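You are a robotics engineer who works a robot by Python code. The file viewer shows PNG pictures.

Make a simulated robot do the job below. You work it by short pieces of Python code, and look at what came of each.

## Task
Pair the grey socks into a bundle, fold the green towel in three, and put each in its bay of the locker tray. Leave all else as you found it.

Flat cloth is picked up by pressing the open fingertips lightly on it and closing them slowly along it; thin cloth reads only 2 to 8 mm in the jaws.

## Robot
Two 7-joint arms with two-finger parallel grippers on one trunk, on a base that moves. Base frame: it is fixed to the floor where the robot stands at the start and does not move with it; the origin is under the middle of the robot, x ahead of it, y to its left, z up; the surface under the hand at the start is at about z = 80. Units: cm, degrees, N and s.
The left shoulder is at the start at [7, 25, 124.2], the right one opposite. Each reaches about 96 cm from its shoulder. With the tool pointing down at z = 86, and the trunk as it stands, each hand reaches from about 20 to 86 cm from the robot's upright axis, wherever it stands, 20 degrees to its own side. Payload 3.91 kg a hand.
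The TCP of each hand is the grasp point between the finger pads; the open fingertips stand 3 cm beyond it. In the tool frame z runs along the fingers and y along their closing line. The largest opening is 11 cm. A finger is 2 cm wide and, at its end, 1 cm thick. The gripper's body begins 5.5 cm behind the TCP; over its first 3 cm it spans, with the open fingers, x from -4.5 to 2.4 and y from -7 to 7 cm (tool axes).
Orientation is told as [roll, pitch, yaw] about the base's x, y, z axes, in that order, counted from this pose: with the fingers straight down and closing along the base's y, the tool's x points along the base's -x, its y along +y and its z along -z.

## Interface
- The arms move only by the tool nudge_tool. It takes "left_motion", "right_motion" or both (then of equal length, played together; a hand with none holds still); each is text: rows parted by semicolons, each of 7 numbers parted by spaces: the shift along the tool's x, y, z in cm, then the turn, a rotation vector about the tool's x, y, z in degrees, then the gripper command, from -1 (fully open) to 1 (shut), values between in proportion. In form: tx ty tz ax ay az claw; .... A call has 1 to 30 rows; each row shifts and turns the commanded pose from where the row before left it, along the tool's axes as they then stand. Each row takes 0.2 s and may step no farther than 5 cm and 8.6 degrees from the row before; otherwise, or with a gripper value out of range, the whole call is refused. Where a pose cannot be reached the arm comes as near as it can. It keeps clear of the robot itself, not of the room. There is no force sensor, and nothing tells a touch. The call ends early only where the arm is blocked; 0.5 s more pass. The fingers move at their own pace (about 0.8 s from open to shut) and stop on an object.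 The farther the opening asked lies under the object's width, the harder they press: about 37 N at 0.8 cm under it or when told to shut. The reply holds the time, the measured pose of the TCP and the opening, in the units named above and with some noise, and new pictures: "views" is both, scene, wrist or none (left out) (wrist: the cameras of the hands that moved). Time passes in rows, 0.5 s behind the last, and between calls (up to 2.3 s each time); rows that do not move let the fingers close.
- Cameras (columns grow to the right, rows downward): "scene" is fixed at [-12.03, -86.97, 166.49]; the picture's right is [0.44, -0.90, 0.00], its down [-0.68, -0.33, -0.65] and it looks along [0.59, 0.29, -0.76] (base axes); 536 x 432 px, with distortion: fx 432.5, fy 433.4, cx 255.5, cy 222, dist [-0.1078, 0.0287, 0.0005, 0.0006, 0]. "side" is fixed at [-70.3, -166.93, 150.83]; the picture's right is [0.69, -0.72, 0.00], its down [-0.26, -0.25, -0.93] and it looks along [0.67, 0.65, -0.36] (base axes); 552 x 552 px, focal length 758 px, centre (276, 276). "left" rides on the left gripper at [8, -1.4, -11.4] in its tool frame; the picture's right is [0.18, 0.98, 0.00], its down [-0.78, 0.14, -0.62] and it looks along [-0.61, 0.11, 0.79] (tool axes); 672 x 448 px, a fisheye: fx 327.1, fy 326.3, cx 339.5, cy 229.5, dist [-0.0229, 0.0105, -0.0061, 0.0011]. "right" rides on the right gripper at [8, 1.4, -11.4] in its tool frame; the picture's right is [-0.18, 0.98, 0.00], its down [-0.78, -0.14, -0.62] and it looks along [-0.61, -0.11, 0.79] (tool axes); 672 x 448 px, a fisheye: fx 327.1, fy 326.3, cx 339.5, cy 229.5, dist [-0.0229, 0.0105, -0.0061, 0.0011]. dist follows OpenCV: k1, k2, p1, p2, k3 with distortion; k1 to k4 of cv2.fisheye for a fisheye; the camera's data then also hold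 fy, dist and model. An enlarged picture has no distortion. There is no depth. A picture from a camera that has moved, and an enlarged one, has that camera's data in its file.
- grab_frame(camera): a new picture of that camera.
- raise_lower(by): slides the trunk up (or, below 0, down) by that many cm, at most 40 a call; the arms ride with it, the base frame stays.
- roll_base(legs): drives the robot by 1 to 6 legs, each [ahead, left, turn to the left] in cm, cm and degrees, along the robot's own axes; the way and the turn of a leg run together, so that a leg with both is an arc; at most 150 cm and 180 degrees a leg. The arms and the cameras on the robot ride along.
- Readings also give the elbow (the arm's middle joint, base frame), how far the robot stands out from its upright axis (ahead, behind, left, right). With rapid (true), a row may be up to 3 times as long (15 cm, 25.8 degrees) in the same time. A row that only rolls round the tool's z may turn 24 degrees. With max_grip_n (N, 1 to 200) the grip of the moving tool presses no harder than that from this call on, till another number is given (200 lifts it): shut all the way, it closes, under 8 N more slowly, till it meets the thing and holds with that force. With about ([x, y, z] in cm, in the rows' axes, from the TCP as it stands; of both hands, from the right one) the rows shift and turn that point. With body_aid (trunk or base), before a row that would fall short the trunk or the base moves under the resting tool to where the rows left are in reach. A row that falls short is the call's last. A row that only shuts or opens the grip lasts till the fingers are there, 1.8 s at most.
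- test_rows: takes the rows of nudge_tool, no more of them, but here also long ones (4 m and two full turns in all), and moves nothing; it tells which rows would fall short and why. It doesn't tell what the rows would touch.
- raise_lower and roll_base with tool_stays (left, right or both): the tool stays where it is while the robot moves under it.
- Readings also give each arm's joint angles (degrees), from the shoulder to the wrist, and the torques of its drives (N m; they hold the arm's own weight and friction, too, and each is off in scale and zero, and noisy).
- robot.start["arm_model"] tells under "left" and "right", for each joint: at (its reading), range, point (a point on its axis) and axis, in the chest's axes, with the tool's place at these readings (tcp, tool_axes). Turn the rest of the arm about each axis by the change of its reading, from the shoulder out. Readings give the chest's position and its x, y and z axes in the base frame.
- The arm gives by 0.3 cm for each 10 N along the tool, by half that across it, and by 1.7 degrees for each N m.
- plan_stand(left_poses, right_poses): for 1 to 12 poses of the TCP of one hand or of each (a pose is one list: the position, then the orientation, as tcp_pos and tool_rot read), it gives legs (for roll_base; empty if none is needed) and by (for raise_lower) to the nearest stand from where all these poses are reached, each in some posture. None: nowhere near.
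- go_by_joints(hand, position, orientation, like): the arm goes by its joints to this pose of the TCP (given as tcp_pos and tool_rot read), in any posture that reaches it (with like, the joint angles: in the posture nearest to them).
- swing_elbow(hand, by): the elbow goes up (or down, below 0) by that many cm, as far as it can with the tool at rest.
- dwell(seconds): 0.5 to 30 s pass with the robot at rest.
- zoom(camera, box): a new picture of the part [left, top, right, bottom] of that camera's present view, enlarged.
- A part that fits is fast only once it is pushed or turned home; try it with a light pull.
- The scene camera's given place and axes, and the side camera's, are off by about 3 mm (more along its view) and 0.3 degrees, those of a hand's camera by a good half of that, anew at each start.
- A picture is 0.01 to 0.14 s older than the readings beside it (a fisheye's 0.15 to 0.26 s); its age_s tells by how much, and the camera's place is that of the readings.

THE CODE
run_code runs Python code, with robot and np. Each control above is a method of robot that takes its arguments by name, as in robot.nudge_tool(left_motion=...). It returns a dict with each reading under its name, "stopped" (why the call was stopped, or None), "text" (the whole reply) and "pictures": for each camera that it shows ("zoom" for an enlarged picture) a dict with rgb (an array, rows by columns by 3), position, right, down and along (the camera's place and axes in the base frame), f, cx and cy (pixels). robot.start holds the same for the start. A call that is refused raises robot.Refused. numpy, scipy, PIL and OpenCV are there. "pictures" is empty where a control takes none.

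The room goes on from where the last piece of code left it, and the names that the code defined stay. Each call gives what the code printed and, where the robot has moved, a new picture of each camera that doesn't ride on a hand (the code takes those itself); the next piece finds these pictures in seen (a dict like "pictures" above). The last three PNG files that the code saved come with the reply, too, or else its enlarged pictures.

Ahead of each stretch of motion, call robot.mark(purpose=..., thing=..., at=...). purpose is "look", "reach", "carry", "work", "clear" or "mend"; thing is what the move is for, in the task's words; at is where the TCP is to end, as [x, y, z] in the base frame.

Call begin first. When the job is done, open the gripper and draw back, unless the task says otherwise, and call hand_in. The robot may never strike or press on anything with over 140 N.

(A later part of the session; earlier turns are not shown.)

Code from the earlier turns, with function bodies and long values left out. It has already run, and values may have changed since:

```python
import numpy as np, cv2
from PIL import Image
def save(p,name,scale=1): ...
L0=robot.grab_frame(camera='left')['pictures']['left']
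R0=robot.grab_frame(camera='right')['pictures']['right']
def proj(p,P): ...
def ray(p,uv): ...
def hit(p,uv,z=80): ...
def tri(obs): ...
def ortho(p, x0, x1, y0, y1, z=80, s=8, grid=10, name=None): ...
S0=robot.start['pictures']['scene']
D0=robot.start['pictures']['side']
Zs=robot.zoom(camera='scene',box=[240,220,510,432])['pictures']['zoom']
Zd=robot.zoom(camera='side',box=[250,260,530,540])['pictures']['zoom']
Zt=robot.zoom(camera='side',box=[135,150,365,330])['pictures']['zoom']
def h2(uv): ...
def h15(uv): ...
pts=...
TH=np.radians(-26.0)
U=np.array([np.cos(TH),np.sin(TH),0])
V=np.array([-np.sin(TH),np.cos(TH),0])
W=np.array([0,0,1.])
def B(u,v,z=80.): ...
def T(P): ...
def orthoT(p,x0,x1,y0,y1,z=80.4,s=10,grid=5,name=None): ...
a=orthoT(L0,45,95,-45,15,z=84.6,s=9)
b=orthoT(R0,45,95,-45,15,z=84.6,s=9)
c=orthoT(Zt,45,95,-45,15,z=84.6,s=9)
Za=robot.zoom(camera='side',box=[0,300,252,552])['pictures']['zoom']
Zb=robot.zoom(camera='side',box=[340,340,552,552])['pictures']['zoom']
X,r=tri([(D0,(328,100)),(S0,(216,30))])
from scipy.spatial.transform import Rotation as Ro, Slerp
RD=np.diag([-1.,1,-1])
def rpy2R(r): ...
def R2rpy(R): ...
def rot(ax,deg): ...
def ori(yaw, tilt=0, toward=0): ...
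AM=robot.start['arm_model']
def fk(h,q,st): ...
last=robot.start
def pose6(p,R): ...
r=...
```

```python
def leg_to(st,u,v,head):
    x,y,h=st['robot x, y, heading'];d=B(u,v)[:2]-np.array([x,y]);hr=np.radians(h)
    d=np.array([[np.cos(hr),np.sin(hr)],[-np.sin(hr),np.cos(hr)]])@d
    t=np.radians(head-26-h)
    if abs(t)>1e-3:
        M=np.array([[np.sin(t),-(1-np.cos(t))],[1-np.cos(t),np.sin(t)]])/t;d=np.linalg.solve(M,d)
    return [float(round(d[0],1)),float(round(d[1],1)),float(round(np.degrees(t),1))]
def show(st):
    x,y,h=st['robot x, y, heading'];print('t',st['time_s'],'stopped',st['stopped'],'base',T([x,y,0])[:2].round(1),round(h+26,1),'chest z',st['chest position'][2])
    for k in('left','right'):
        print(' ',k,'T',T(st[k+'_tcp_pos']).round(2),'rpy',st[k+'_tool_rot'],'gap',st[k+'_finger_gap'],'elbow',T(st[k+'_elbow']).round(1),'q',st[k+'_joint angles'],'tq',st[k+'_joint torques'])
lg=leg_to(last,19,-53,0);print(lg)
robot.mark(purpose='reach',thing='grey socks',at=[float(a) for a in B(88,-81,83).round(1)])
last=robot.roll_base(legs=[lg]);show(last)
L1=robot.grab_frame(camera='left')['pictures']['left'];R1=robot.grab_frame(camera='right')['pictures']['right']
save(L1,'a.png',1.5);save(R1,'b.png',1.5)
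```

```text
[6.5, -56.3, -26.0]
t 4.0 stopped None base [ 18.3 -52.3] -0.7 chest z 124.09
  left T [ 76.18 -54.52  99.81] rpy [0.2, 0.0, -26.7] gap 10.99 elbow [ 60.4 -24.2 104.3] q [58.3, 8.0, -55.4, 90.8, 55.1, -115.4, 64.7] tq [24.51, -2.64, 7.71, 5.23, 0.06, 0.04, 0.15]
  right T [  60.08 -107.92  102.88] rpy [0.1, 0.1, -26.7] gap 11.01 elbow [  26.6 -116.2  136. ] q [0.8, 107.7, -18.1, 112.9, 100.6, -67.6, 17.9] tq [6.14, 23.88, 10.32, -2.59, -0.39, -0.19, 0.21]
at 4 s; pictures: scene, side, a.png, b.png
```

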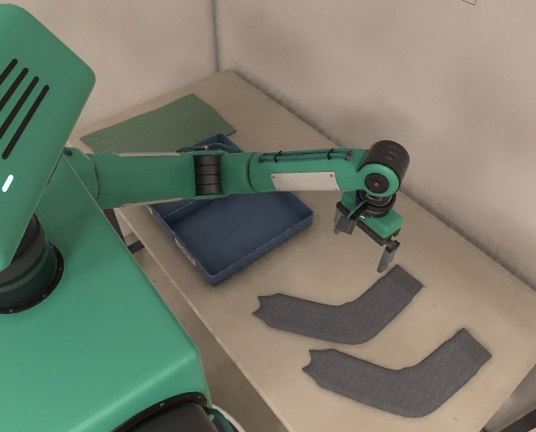

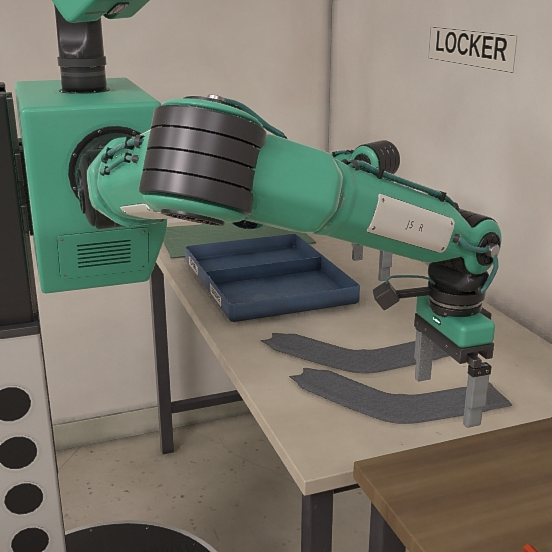

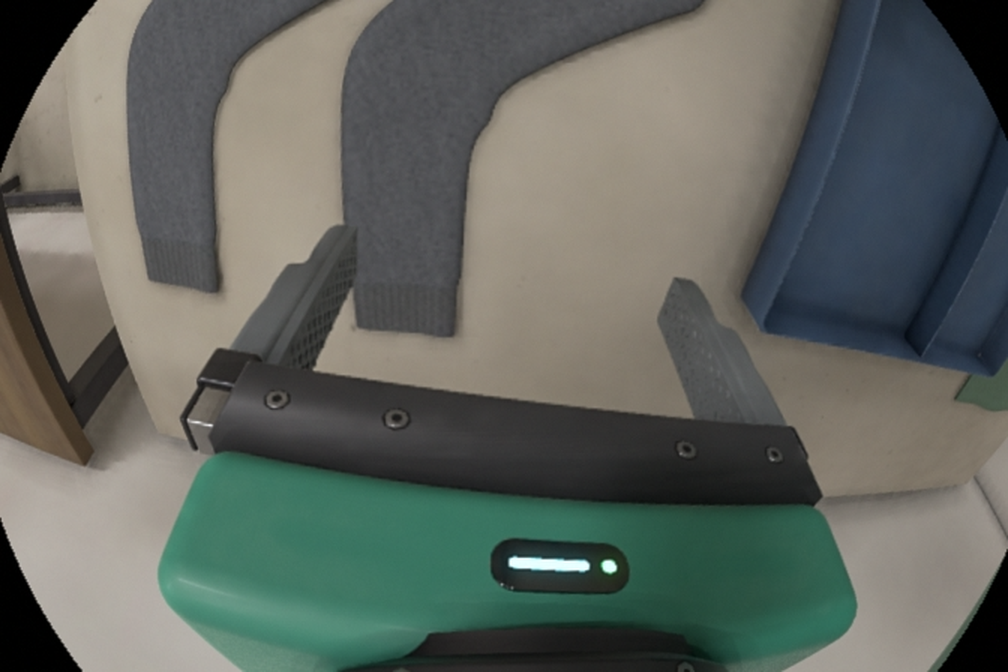

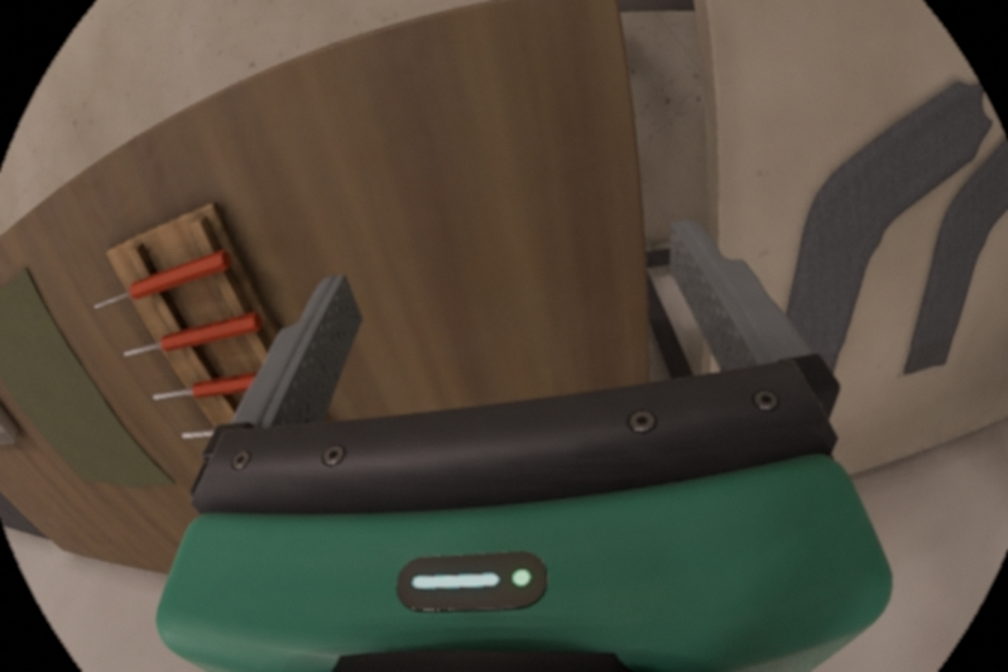

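```python
CMD={}
def sync(st):
    for h in('left','right'): CMD[h]=[np.array(st[h+'_tcp_pos'],float),rpy2R(st[h+'_tool_rot']),CMD[h][2] if h in CMD else 11.]
sync(last)
def g2c(g): return float(np.clip(1-2*g/11.,-1,1))
def ease(n,kind='s'):
    t=np.arange(1,n+1)/n
    return {'s':0.5*t+0.5*(3*t*t-2*t**3),'l':t,'o':1-(1-t)**1.6,'i':t**1.5}[kind]
def seg(a,b,n,kind='s',via=None):
    # a,b = (pos,R,gap); via: control point of a quadratic Bezier
    sl=Slerp([0,1],Ro.from_matrix([a[1],b[1]]));out=[]
    for t in ease(n,kind):
        t=min(t,1.)
        p=a[0]+(b[0]-a[0])*t if via is None else (1-t)**2*a[0]+2*t*(1-t)*via+t*t*b[0]
        out.append((p,sl(t).as_matrix(),a[2]+(b[2]-a[2])*t))
    return out
def rows(start,path):
    p,R=start[0],start[1];o=[]
    for q,Q,g in path:
        d=R.T@(q-p);w=np.degrees(Ro.from_matrix(R.T@Q).as_rotvec())
        assert np.linalg.norm(d)<=5.0 and np.linalg.norm(w)<=8.6,(np.linalg.norm(d),np.linalg.norm(w))
        o.append(' '.join('%.3f'%a for a in list(d)+list(w)+[g2c(g)]));p,R=q,Q
    return '; '.join(o)
def go(left=None,right=None,test=False,**kw):
    global last
    a={}
    if left is not None:a['left_motion']=rows(CMD['left'],left)
    if right is not None:a['right_motion']=rows(CMD['right'],right)
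    if test:
        print(robot.test_rows(**a)['text']);return
    last=robot.nudge_tool(**a,**kw)
    if left is not None:CMD['left']=list(left[-1])
    if right is not None:CMD['right']=list(right[-1])
    show(last)
    for h in('left','right'):
        e=np.array(last[h+'_tcp_pos'])-CMD[h][0];er=np.degrees(Ro.from_matrix(rpy2R(last[h+'_tool_rot'])@CMD[h][1].T).as_rotvec())
        print('  err',h,T(e).round(2),er.round(1))
    if last['stopped'] or 'short' in last['text']: print(last['text'])
    return last
def cam(c): return robot.grab_frame(camera=c)['pictures'][c]
def zoom(c,b): return robot.zoom(camera=c,box=b)['pictures']['zoom']
def mark(pu,th,p): robot.mark(purpose=pu,thing=th,at=[float(round(a,1)) for a in p])
Ztw=zoom('scene',[70,60,260,250]);save(Ztw,'a.png',1.5)
a=orthoT(Ztw,45,98,0,45,z=80.5,s=14,name='b.png')
orthoT(L1,60,100,-95,-30,z=80.5,s=14,name='c.png')
pl=seg(CMD['left'],(B(60.0,-64.7,88.5),ori(-58),4.6),10,via=B(62,-62,99))
pr=seg(CMD['right'],(B(87.6,-81.4,88.5),ori(-3),4.6),10,via=B(82,-86,102))
pl=seg(CMD['left'],(B(60.0,-64.7,88.5),ori(-58),4.6),13,via=B(62,-62,99))
pr=seg(CMD['right'],(B(87.6,-81.4,88.5),ori(-3),4.6),13,via=B(80,-88,102))
go(pl,pr,test=True)
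```

```text
right hand would fall short: row 10, 11, 12, 13 (row 10: joint 1, 2 at its end (1 is at the shoulder); short by 2.4 cm and 0.0 degrees; another posture of the arm reaches the last pose; with body_aid the robot looks for a place from which the rows are in reach)
at 4 s; pictures: scene, side, a.png, b.png, c.png
```

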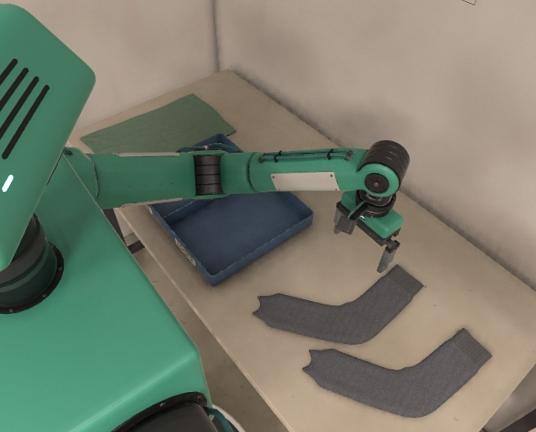

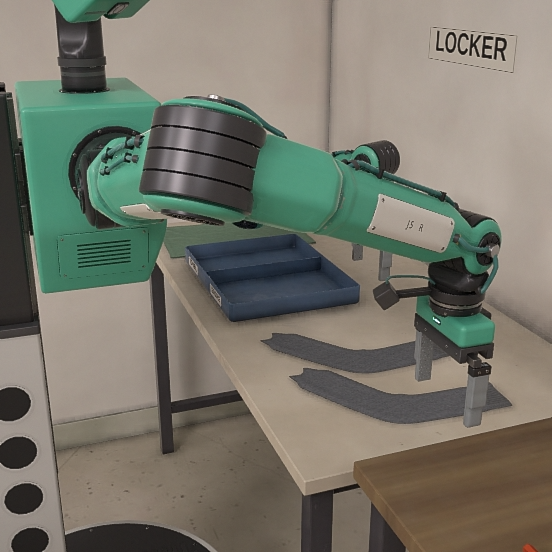

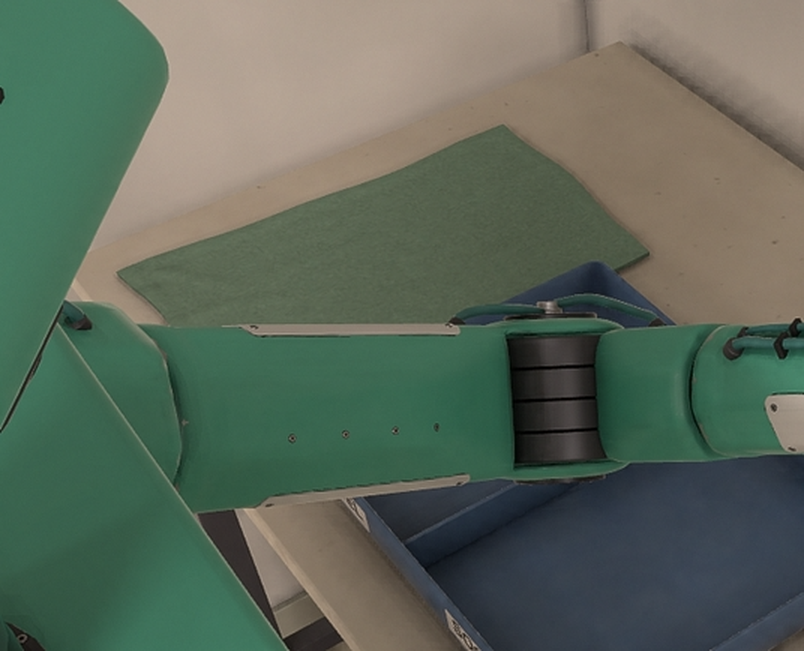

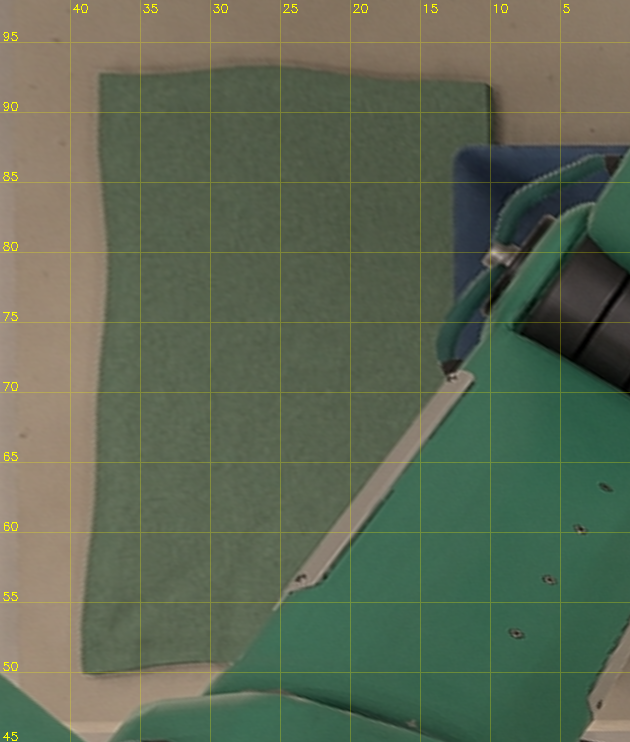

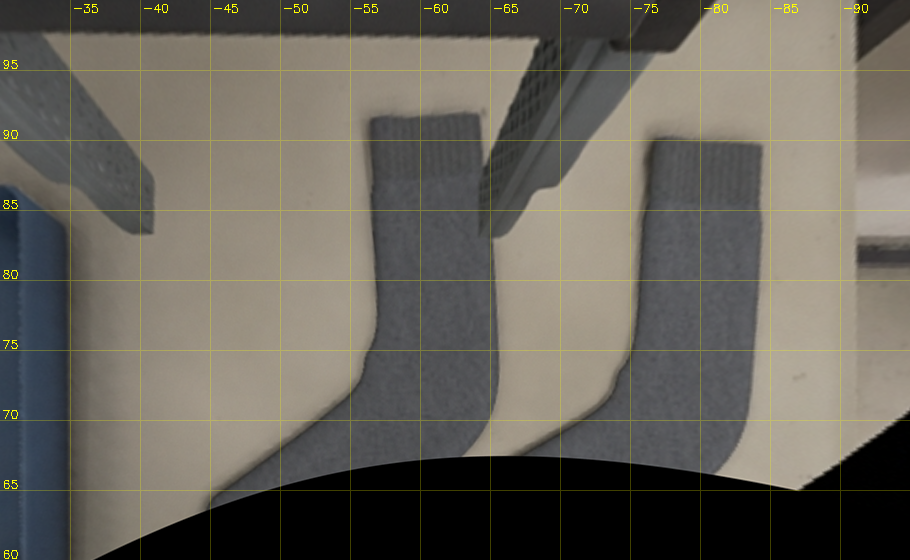

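```python
from scipy.optimize import least_squares
def ik(h,p,R,st,q0,elbow=None,w=0.02):
    lo,hi=np.array(AM[h]['range']).T
    def f(q):
        a,A,P=fk(h,q,st);r=list(a-p)+list(np.degrees(Ro.from_matrix(A@R.T).as_rotvec())*.5)
        r+=list(w*(P[3]-elbow)) if elbow is not None else list(0.002*(q-q0))
        return r
    s=least_squares(f,np.clip(q0,lo+1,hi-1),bounds=(lo,hi));a,A,P=fk(h,s.x,st)
    return s.x,np.linalg.norm(a-p),T(P[3])
tgt=B(85,-83,96)
q0=np.array(last['right_joint angles'])
for ez in(105,115,125,135):
    q,e,el=ik('right',tgt,ori(-3),last,np.array([80,30,-70,70,80,-80,30.]),elbow=B(55,-100,ez));print(ez,q.round(0),round(e,2),el.round(1))
    print('   ',[tuple(T(fk('right',q0+(q-q0)*t,last)[0]).round(0)) for t in(.2,.4,.6,.8)])
```

```text
105 [  54.   34.  -44.   82.   57. -106.   33.] 0.0 [ 53.1 -99.4 105.6]
    [(np.float64(62.0), np.float64(-109.0), np.float64(99.0)), (np.float64(66.0), np.float64(-107.0), np.float64(95.0)), (np.float64(72.0), np.float64(-102.0), np.float64(92.0)), (np.float64(79.0), np.float64(-93.0), np.float64(92.0))]
115 [ 70.  42. -73.  82.  75. -92.  40.] 0.0 [  54.1 -103.5  114.3]
    [(np.float64(61.0), np.float64(-109.0), np.float64(98.0)), (np.float64(65.0), np.float64(-106.0), np.float64(94.0)), (np.float64(71.0), np.float64(-100.0), np.float64(91.0)), (np.float64(78.0), np.float64(-92.0), np.float64(92.0))]
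125 [  94.   41. -111.   82.   96.  -73.   41.] 0.0 [  55.9 -103.2  125.7]
    [(np.float64(61.0), np.float64(-108.0), np.float64(97.0)), (np.float64(65.0), np.float64(-102.0), np.float64(91.0)), (np.float64(71.0), np.float64(-94.0), np.float64(89.0)), (np.float64(78.0), np.float64(-87.0), np.float64(90.0))]
135 [ 109.   33. -137.   82.  114.  -58.   37.] 0.0 [ 57.5 -99.2 133.8]
    [(np.float64(60.0), np.float64(-106.0), np.float64(95.0)), (np.float64(65.0), np.float64(-97.0), np.float64(88.0)), (np.float64(71.0), np.float64(-87.0), np.float64(86.0)), (np.float64(77.0), np.float64(-81.0), np.float64(88.0))]
at 4 s; pictures: none, as the robot has not moved
```

```python
print([T(hit(R1,h15((635,150)),z)).round(1) for z in(84,86,88,90)])
tgt=B(84,-83,100)
q,e,el=ik('right',tgt,ori(-3),last,np.array([80,30,-70,70,80,-80,30.]),elbow=B(55,-102,118));print(q.round(0),e,el)
print([tuple(T(fk('right',q0+(q-q0)*t,last)[0]).round(0).tolist()) for t in(.2,.4,.6,.8)])
mark('reach','grey socks',B(87.6,-81,83.3))
last=robot.go_by_joints(hand='right',position=pose6(tgt,ori(-3))[:3],orientation=pose6(tgt,ori(-3))[3:],like=[float(a) for a in q.round(1)]);show(last)
CMD['right']=[tgt,ori(-3),11.]
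R2=cam('right');save(R2,'a.png',1.5)
pl=seg(CMD['left'],(B(60.0,-64.7,88.),ori(-58),4.6),10,via=B(62,-62,99))
pr=seg(CMD['right'],(B(87.4,-81.2,88.),ori(-3),4.6),10,via=B(87,-81.5,97))
go(pl,pr,test=True)
orthoT(R2,60,100,-95,-50,z=80.5,s=14,name='c.png')
```

```text
[array([  61.3, -100.2,   84. ]), array([  60.7, -100.6,   86. ]), array([  60.1, -101.1,   88. ]), array([  59.5, -101.5,   90. ])]
[ 77.  44. -77.  85.  80. -93.  42.] 0.001084141708765074 [  53.96934965 -104.66566217  117.64008519]
[(61.0, -109.0, 99.0), (65.0, -105.0, 95.0), (71.0, -99.0, 93.0), (78.0, -91.0, 95.0)]
t 8.3 stopped None base [ 18.3 -52.3] -0.7 chest z 124.15
  left T [ 76.19 -54.53  99.8 ] rpy [0.2, 0.0, -26.7] gap 10.99 elbow [ 60.2 -24.2 104.2] q [58.2, 8.0, -55.4, 91.0, 55.1, -115.6, 64.9] tq [24.48, -2.69, 8.48, 5.26, 0.21, 0.07, 0.14]
  right T [ 84.03 -83.08  99.86] rpy [0.0, 0.1, -28.9] gap 11.01 elbow [  54.  -104.8  117. ] q [75.0, 44.5, -74.3, 86.4, 78.8, -94.3, 42.2] tq [20.21, 5.54, 11.51, 0.96, -0.34, -0.25, 0.26]
every row is in reach
at 8 s; pictures: scene, side, a.png, c.png
```

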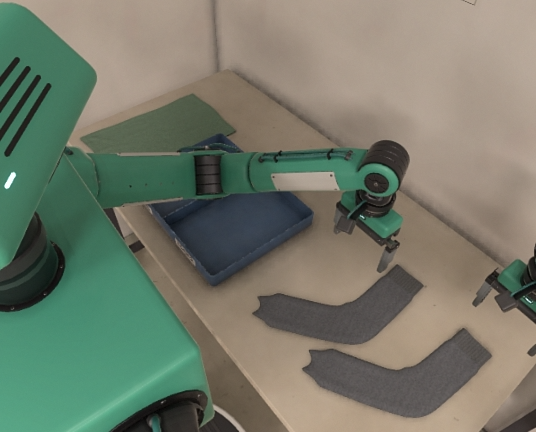

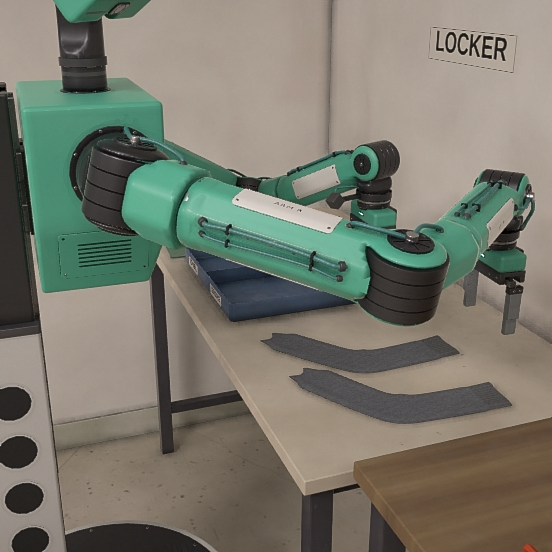

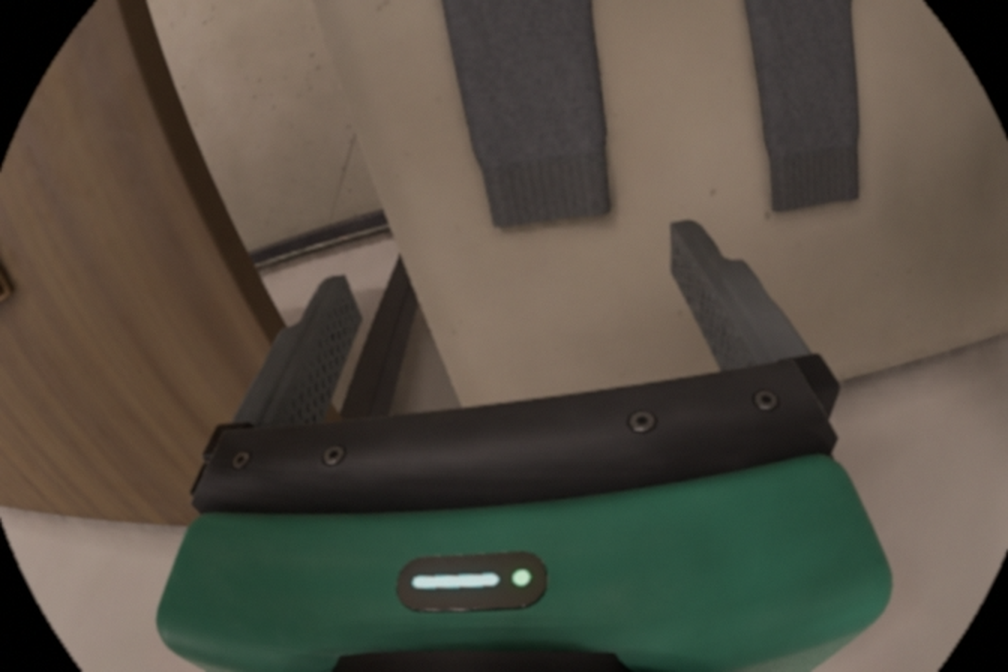

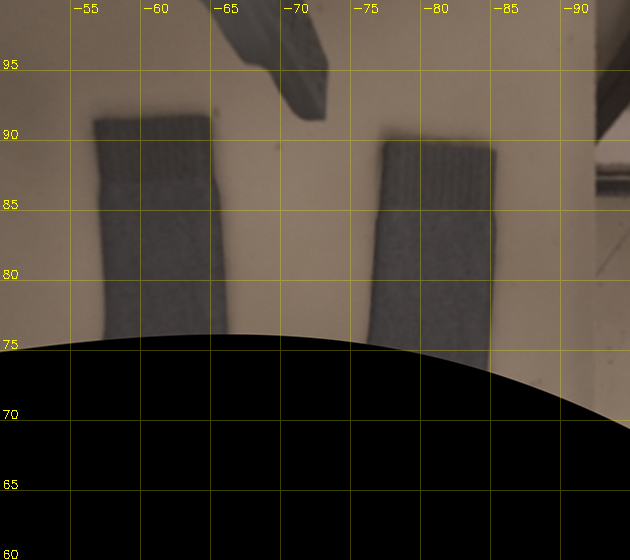

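```python
pl=seg(CMD['left'],(B(60.0,-64.7,87.),ori(-58),4.6),10,via=B(62,-62,99))
pr=seg(CMD['right'],(B(87.2,-81.2,87.),ori(-3),4.6),10,via=B(87,-81.5,97))
go(pl,pr)
L3=cam('left');R3=cam('right');save(L3,'a.png',1.5);save(R3,'b.png',1.5)
Image.fromarray(np.hstack([orthoT(L3,50,80,-85,-40,z=80.2,s=14),orthoT(R3,75,105,-90,-55,z=80.2,s=14)])).save('c.png')
```

```text
t 11.5 stopped None base [ 18.3 -52.3] -0.7 chest z 124.17
  left T [ 59.68 -64.62  87.09] rpy [0.0, 0.2, -84.2] gap 4.6 elbow [ 61.4 -27.6 106.2] q [63.3, 3.8, -91.1, 99.3, 63.1, -91.6, 37.9] tq [21.42, -5.22, 9.56, 3.88, 0.2, 0.04, 0.21]
  right T [ 87.17 -81.25  86.94] rpy [0.0, -0.2, -28.9] gap 4.61 elbow [  55.4 -100.1  111.3] q [66.5, 36.5, -77.1, 73.0, 72.1, -83.0, 37.6] tq [22.24, 6.08, 10.58, 1.61, -0.36, -0.16, 0.22]
  err left [-0.32  0.08  0.09] [ 0.2  0.  -0.2]
  err right [-0.03 -0.05 -0.06] [-0.1 -0.2  0.1]
at 11 s; pictures: scene, side, a.png, b.png, c.png
```

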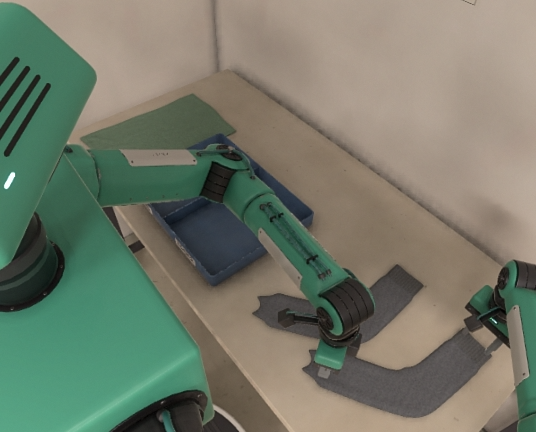

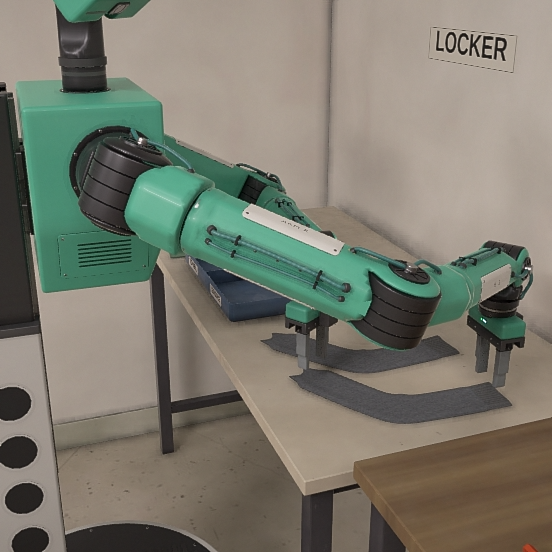

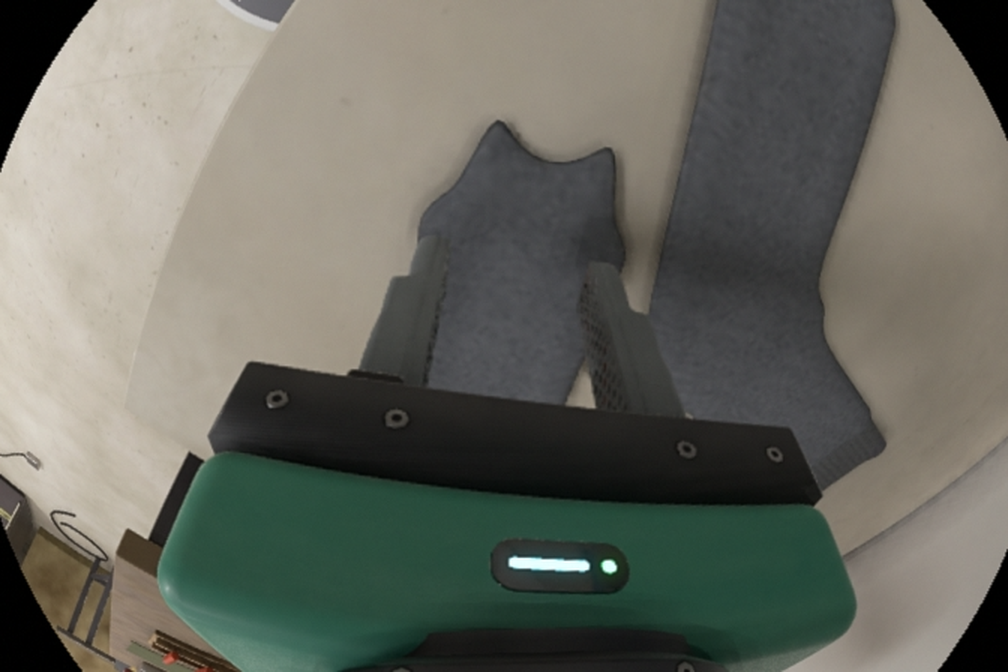

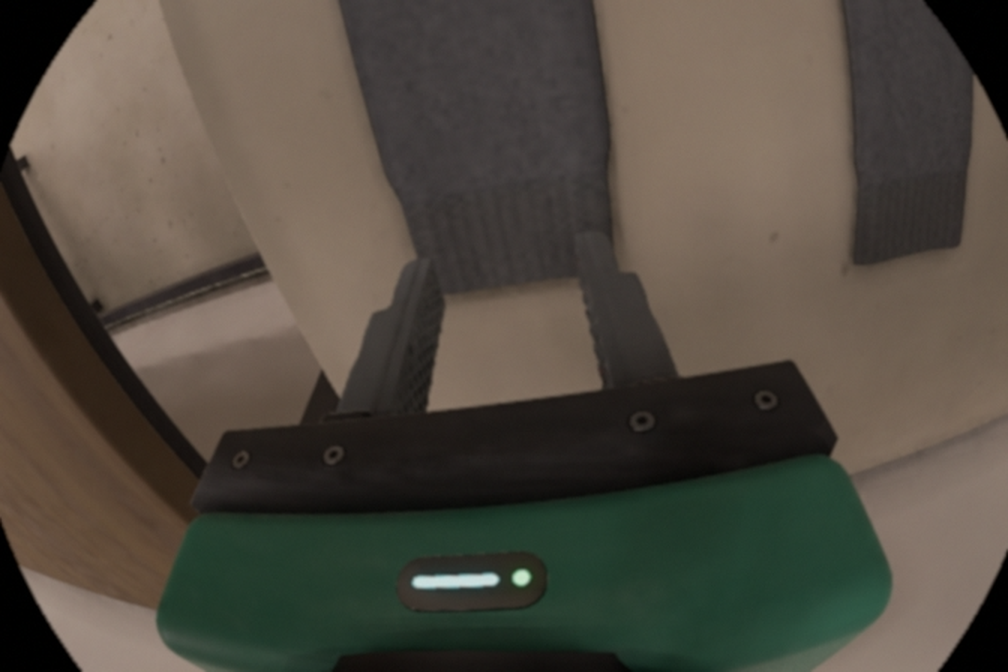

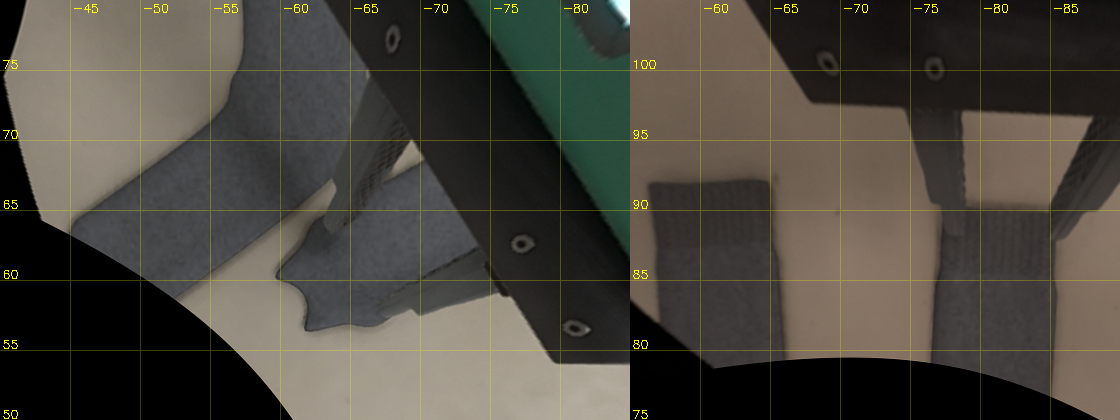

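```python
CMD['left'][0]=CMD['left'][0]+B(-0.3,0.07,0.08)
for o in [[(R2,h15((713,191))),(R3,h15((774,236)))],[(R2,h15((713,191))),(R3,h15((774,236))),(Zs,h2((746,340))),(Zd,h2((845,420)))],
 [(R2,h15((768,215))),(R3,h15((847,269)))],[(R2,h15((768,215))),(R3,h15((847,269))),(L1,h15((354,331)))],
 [(R2,h15((858,199))),(R3,h15((960,245))),(L1,h15((454,336)))],[(R2,h15((774,211))),(R3,h15((854,264))),(L1,h15((357,328)))],
 [(L3,h15((611,148))),(Zs,h2((262,505))),(Zd,h2((212,425)))],[(L3,h15((500,121))),(Zs,h2((236,579))),(Zd,h2((154,459)))],[(L3,h15((345,101))),(Zs,h2((203,687)))]]:
    X,r=tri(o);print(T(X).round(2),np.array(r).tolist())
```

```text
[ 89.52 -69.93  80.55] [[-0.6, 0.8], [1.0, -1.4]]
[ 89.7  -69.85  80.54] [[0.1, 2.2], [1.8, 0.7], [-0.3, 2.0], [-1.2, 0.1]]
[ 92.07 -65.34  80.4 ] [[-0.3, 0.5], [0.5, -0.8]]
[ 92.68 -64.76  79.6 ] [[1.0, 2.0], [0.0, -0.1], [-0.3, -2.0]]
[ 91.69 -56.41  80.28] [[0.4, 0.6], [-0.4, -1.4], [-0.2, 0.3]]
[ 92.27 -64.42  79.8 ] [[0.3, 1.8], [0.6, -0.6], [-0.2, -1.4]]
[ 60.08 -59.64  80.57] [[-0.3, -0.3], [0.5, -0.4], [-0.4, 0.1]]
[ 56.27 -61.77  80.44] [[-2.7, -1.6], [0.7, -1.7], [0.3, 0.6]]
[ 51.23 -64.95  79.66] [[-0.3, -1.5], [0.9, -0.1]]
at 11 s; pictures: none, as the robot has not moved
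```

```python
pl=seg(CMD['left'],(B(60.0,-64.7,83.15),ori(-58),4.6),5,'o')
pr=seg(CMD['right'],(B(87.3,-81.1,83.15),ori(-3),4.6),5,'o')
go(pl,pr)
L4=cam('left');R4=cam('right');save(L4,'a.png',1.5);save(R4,'b.png',1.5)
```

```text
t 12.8 stopped None base [ 18.3 -52.3] -0.7 chest z 124.17
  left T [ 59.96 -64.69  83.34] rpy [0.0, 0.2, -84.2] gap 4.6 elbow [ 60.6 -27.7 104.6] q [60.8, 3.6, -93.2, 95.6, 60.4, -88.3, 35.9] tq [21.09, -4.9, 8.44, 4.15, 0.12, 0.08, 0.14]
  right T [ 87.29 -81.17  83.25] rpy [0.0, -0.2, -28.9] gap 4.61 elbow [ 55.4 -99.5 109.8] q [64.5, 34.9, -78.7, 69.4, 71.4, -79.2, 36.4] tq [20.47, 5.37, 9.58, 1.21, -0.4, -0.03, 0.17]
  err left [-0.04  0.01  0.19] [ 0.2  0.  -0.2]
  err right [-0.01 -0.07  0.1 ] [-0.1 -0.2  0.1]
at 13 s; pictures: scene, side, a.png, b.png
```

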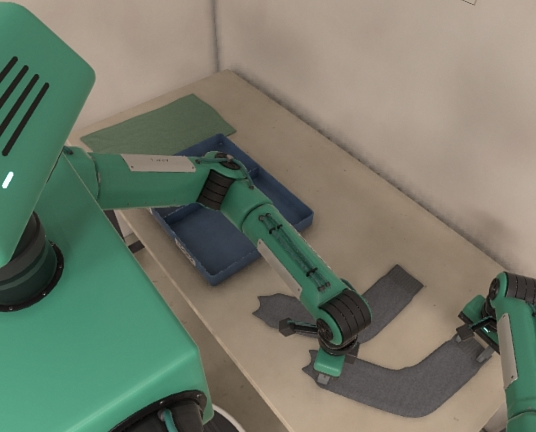

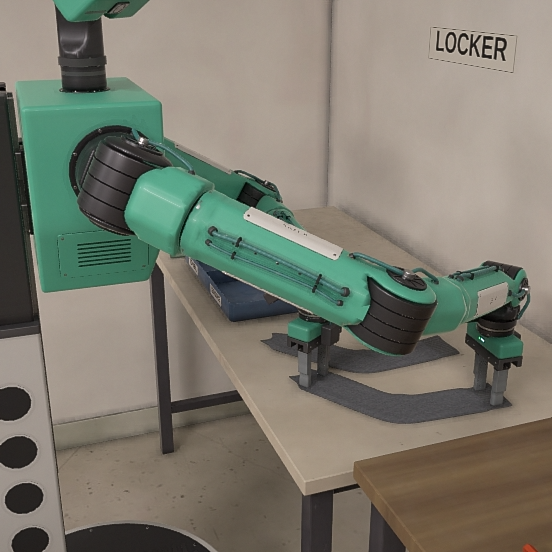

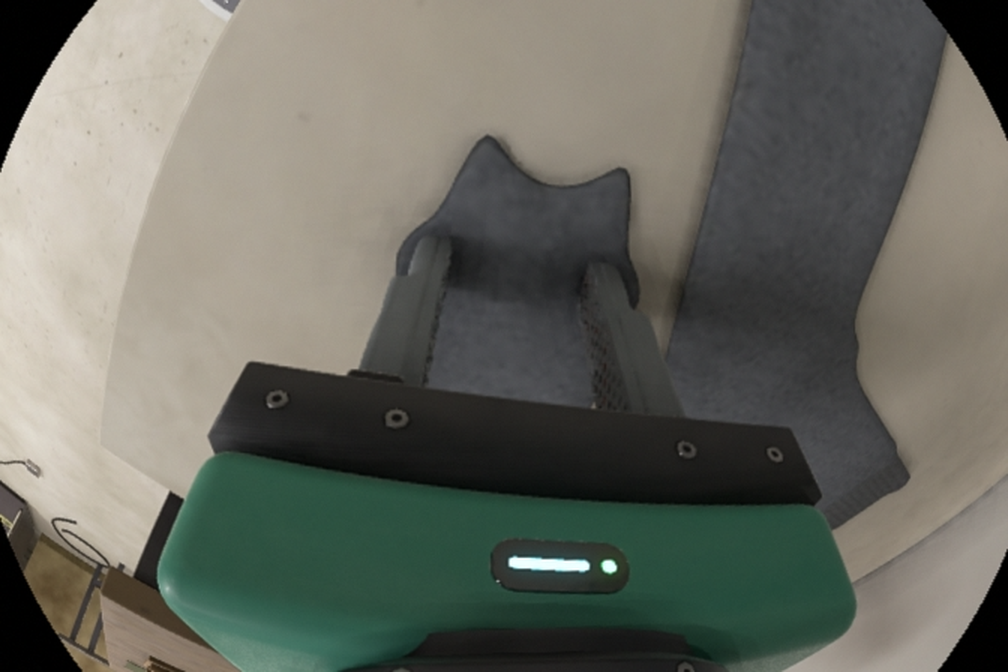

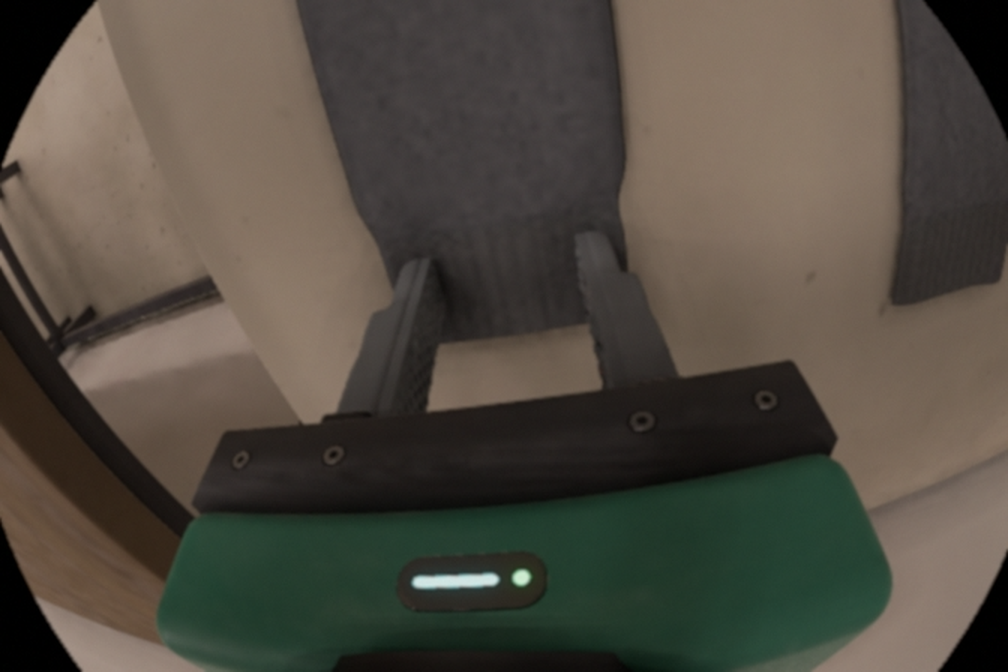

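```python
def pinch(h,n=8,dz=-0.1,hold=2):
    a=CMD[h];b=(a[0]+W*dz,a[1],a[2])
    return [b]+seg(b,(b[0],b[1],0.),n,'l')+[(b[0],b[1],0.)]*hold
go(pinch('left'),pinch('right'))
L5=cam('left');R5=cam('right');save(L5,'a.png',1.5);save(R5,'b.png',1.5)
save(zoom('side',[270,300,530,450]),'c.png',2)
```

```text
t 16.3 stopped None base [ 18.3 -52.3] -0.7 chest z 124.16
  left T [ 60.12 -64.7   83.24] rpy [-0.3, -0.2, -84.2] gap 0.35 elbow [ 61.  -27.5 104.5] q [60.7, 3.8, -93.0, 95.7, 60.3, -87.9, 35.7] tq [19.92, -4.48, 8.24, 4.31, 0.19, 0.01, 0.14]
  right T [ 87.3  -81.14  83.25] rpy [0.0, 0.4, -28.9] gap 0.38 elbow [ 55.7 -99.2 109.8] q [64.5, 34.7, -78.6, 69.1, 71.7, -79.5, 36.1] tq [19.82, 5.92, 8.95, 1.59, -0.21, -0.2, 0.22]
  err left [ 0.12 -0.    0.19] [-0.2  0.3 -0.2]
  err right [-0.   -0.04  0.2 ] [0.2 0.4 0.1]
at 16 s; pictures: scene, side, a.png, b.png, c.png
```

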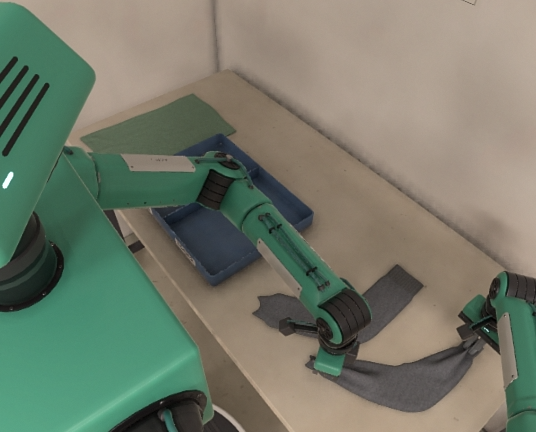

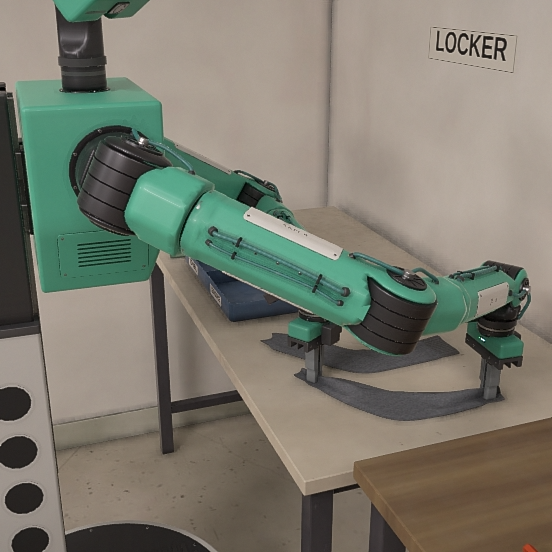

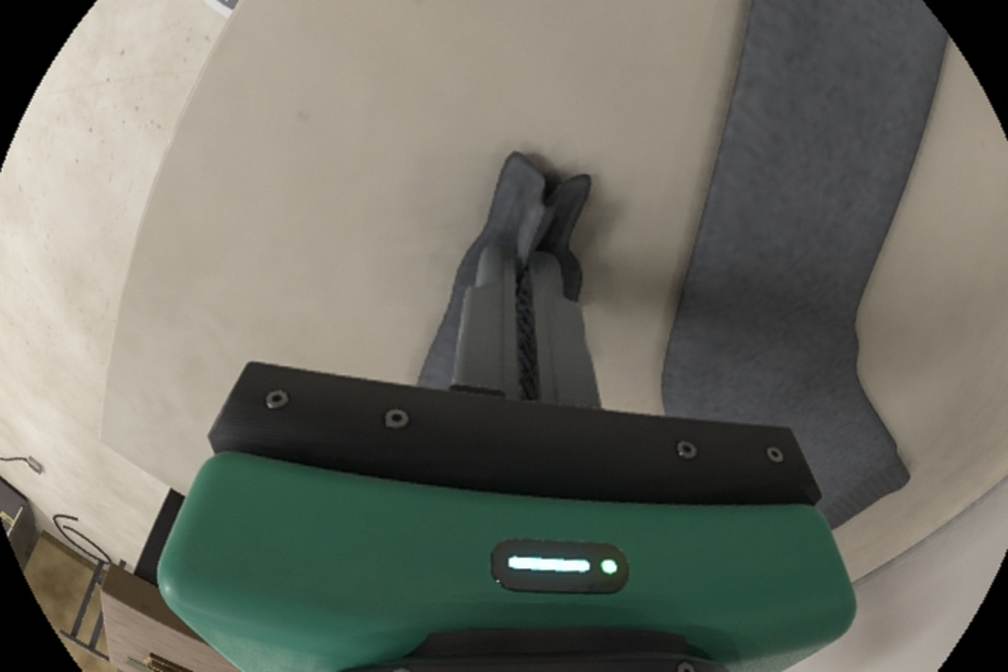

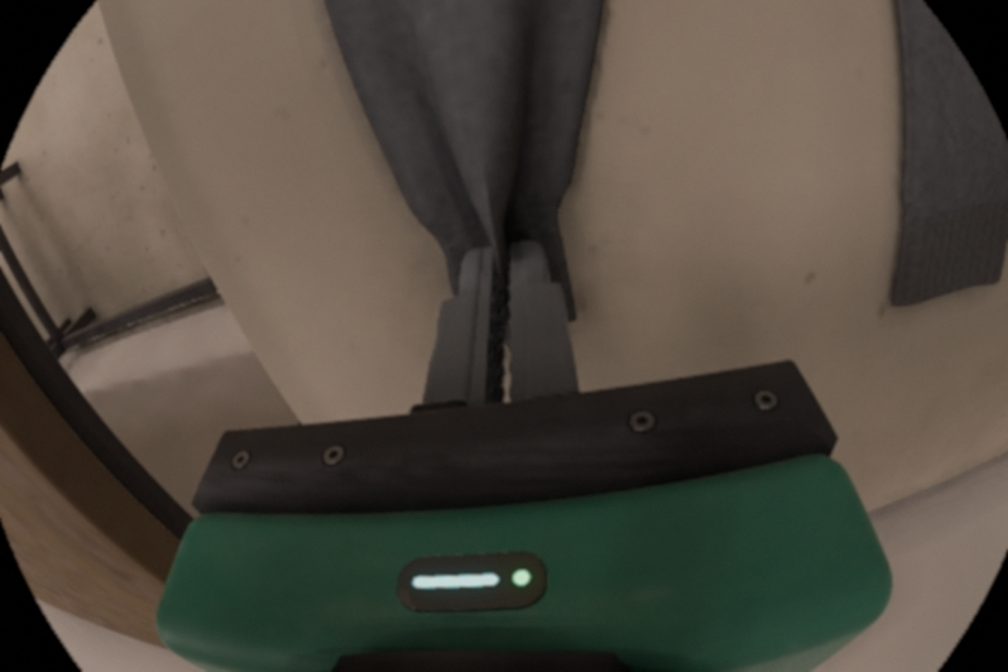

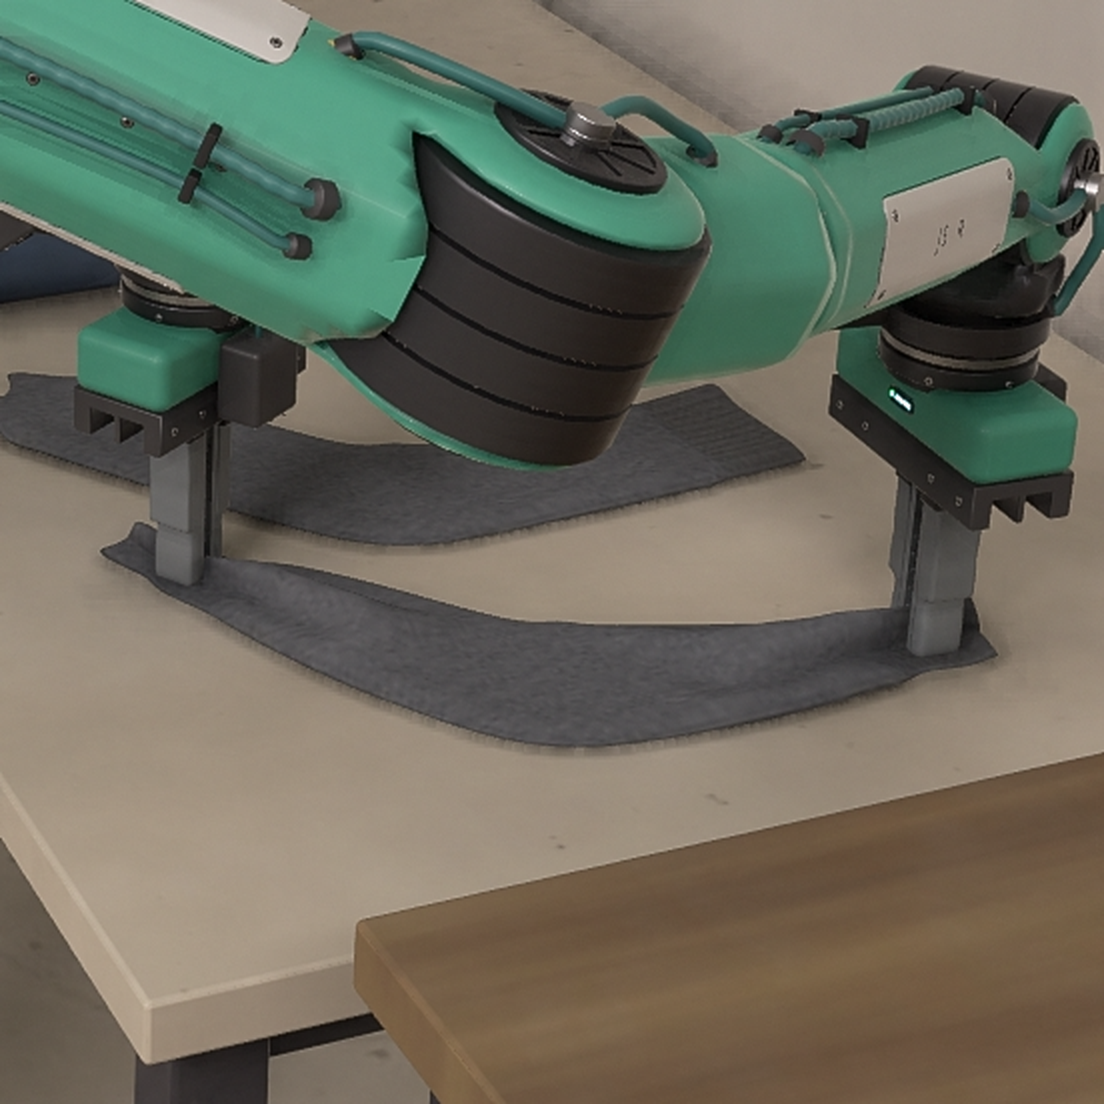

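```python
Ap=np.array([(91.9,-56.5),(92.2,-64.7),(59.6,-42.7),(56.0,-45.3)]);Bp=np.array([(90.3,-77.3),(89.7,-85.3),(60.1,-59.6),(56.2,-61.8)])
a=Ap-Ap.mean(0);b=Bp-Bp.mean(0);ang=np.arctan2((b[:,0]*a[:,1]-b[:,1]*a[:,0]).sum(),(a*b).sum())
M=np.array([[np.cos(ang),-np.sin(ang)],[np.sin(ang),np.cos(ang)]]);f=lambda p:M@(np.array(p)-Bp.mean(0))+Ap.mean(0)
print(np.degrees(ang),[(f(p)-q).round(2) for p,q in zip(Bp,Ap)])
gl=f((60.05,-64.7));gr=f((87.3,-81.1));ang=np.degrees(ang);print(gl,gr)
ch=(gr-gl)/np.linalg.norm(gr-gl);nh=np.array([ch[1],-ch[0]]);print(ch,nh)
mark('carry','grey socks',B(*gr,83.6))
def carry(h,g,yaw):
    a=CMD[h];e=B(*(g+nh*3),94.);t=T(a[0])
    return seg(a,(e,ori(yaw+ang),0.),12,via=B(t[0],t[1]+1,96))
pl=carry('left',gl,-58);pr=carry('right',gr,-3)
go(pl,pr,test=True)
go(pl,pr)
save(zoom('side',[240,250,500,450]),'c.png',2);save(zoom('scene',[230,190,500,420]),'b.png',2);save(cam('right'),'a.png',1.5)
```

```text
7.017296254985858 [array([-0.1 , -0.07]), array([-0.02,  0.12]), array([0.06, 0.01]), array([ 0.06, -0.05])]
[ 60.23539236 -47.76061103] [ 89.28484226 -60.70865955]
[ 0.91337714 -0.40711448] [-0.40711448 -0.91337714]
every row is in reach
t 19.3 stopped None base [ 18.3 -52.3] -0.7 chest z 124.15
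  left T [ 59.19 -50.35  94.04] rpy [-0.3, -0.1, -77.3] gap 0.32 elbow [ 59.7 -13.6 109.6] q [66.2, 24.5, -84.4, 120.9, 69.0, -96.7, 43.5] tq [20.63, -0.37, 8.28, 3.6, 0.2, -0.08, 0.2]
  right T [ 88.08 -63.48  93.94] rpy [0.2, -0.2, -21.9] gap 0.38 elbow [ 61.6 -89.7 113.6] q [73.5, 20.0, -78.8, 71.1, 73.4, -89.6, 44.9] tq [23.9, 2.69, 10.91, 1.82, -0.3, -0.06, 0.11]
  err left [0.18 0.15 0.04] [-0.2  0.3 -0.3]
  err right [ 0.02 -0.03 -0.06] [ 0.1 -0.3  0.1]
at 20 s; pictures: scene, side, c.png, b.png, a.png
```

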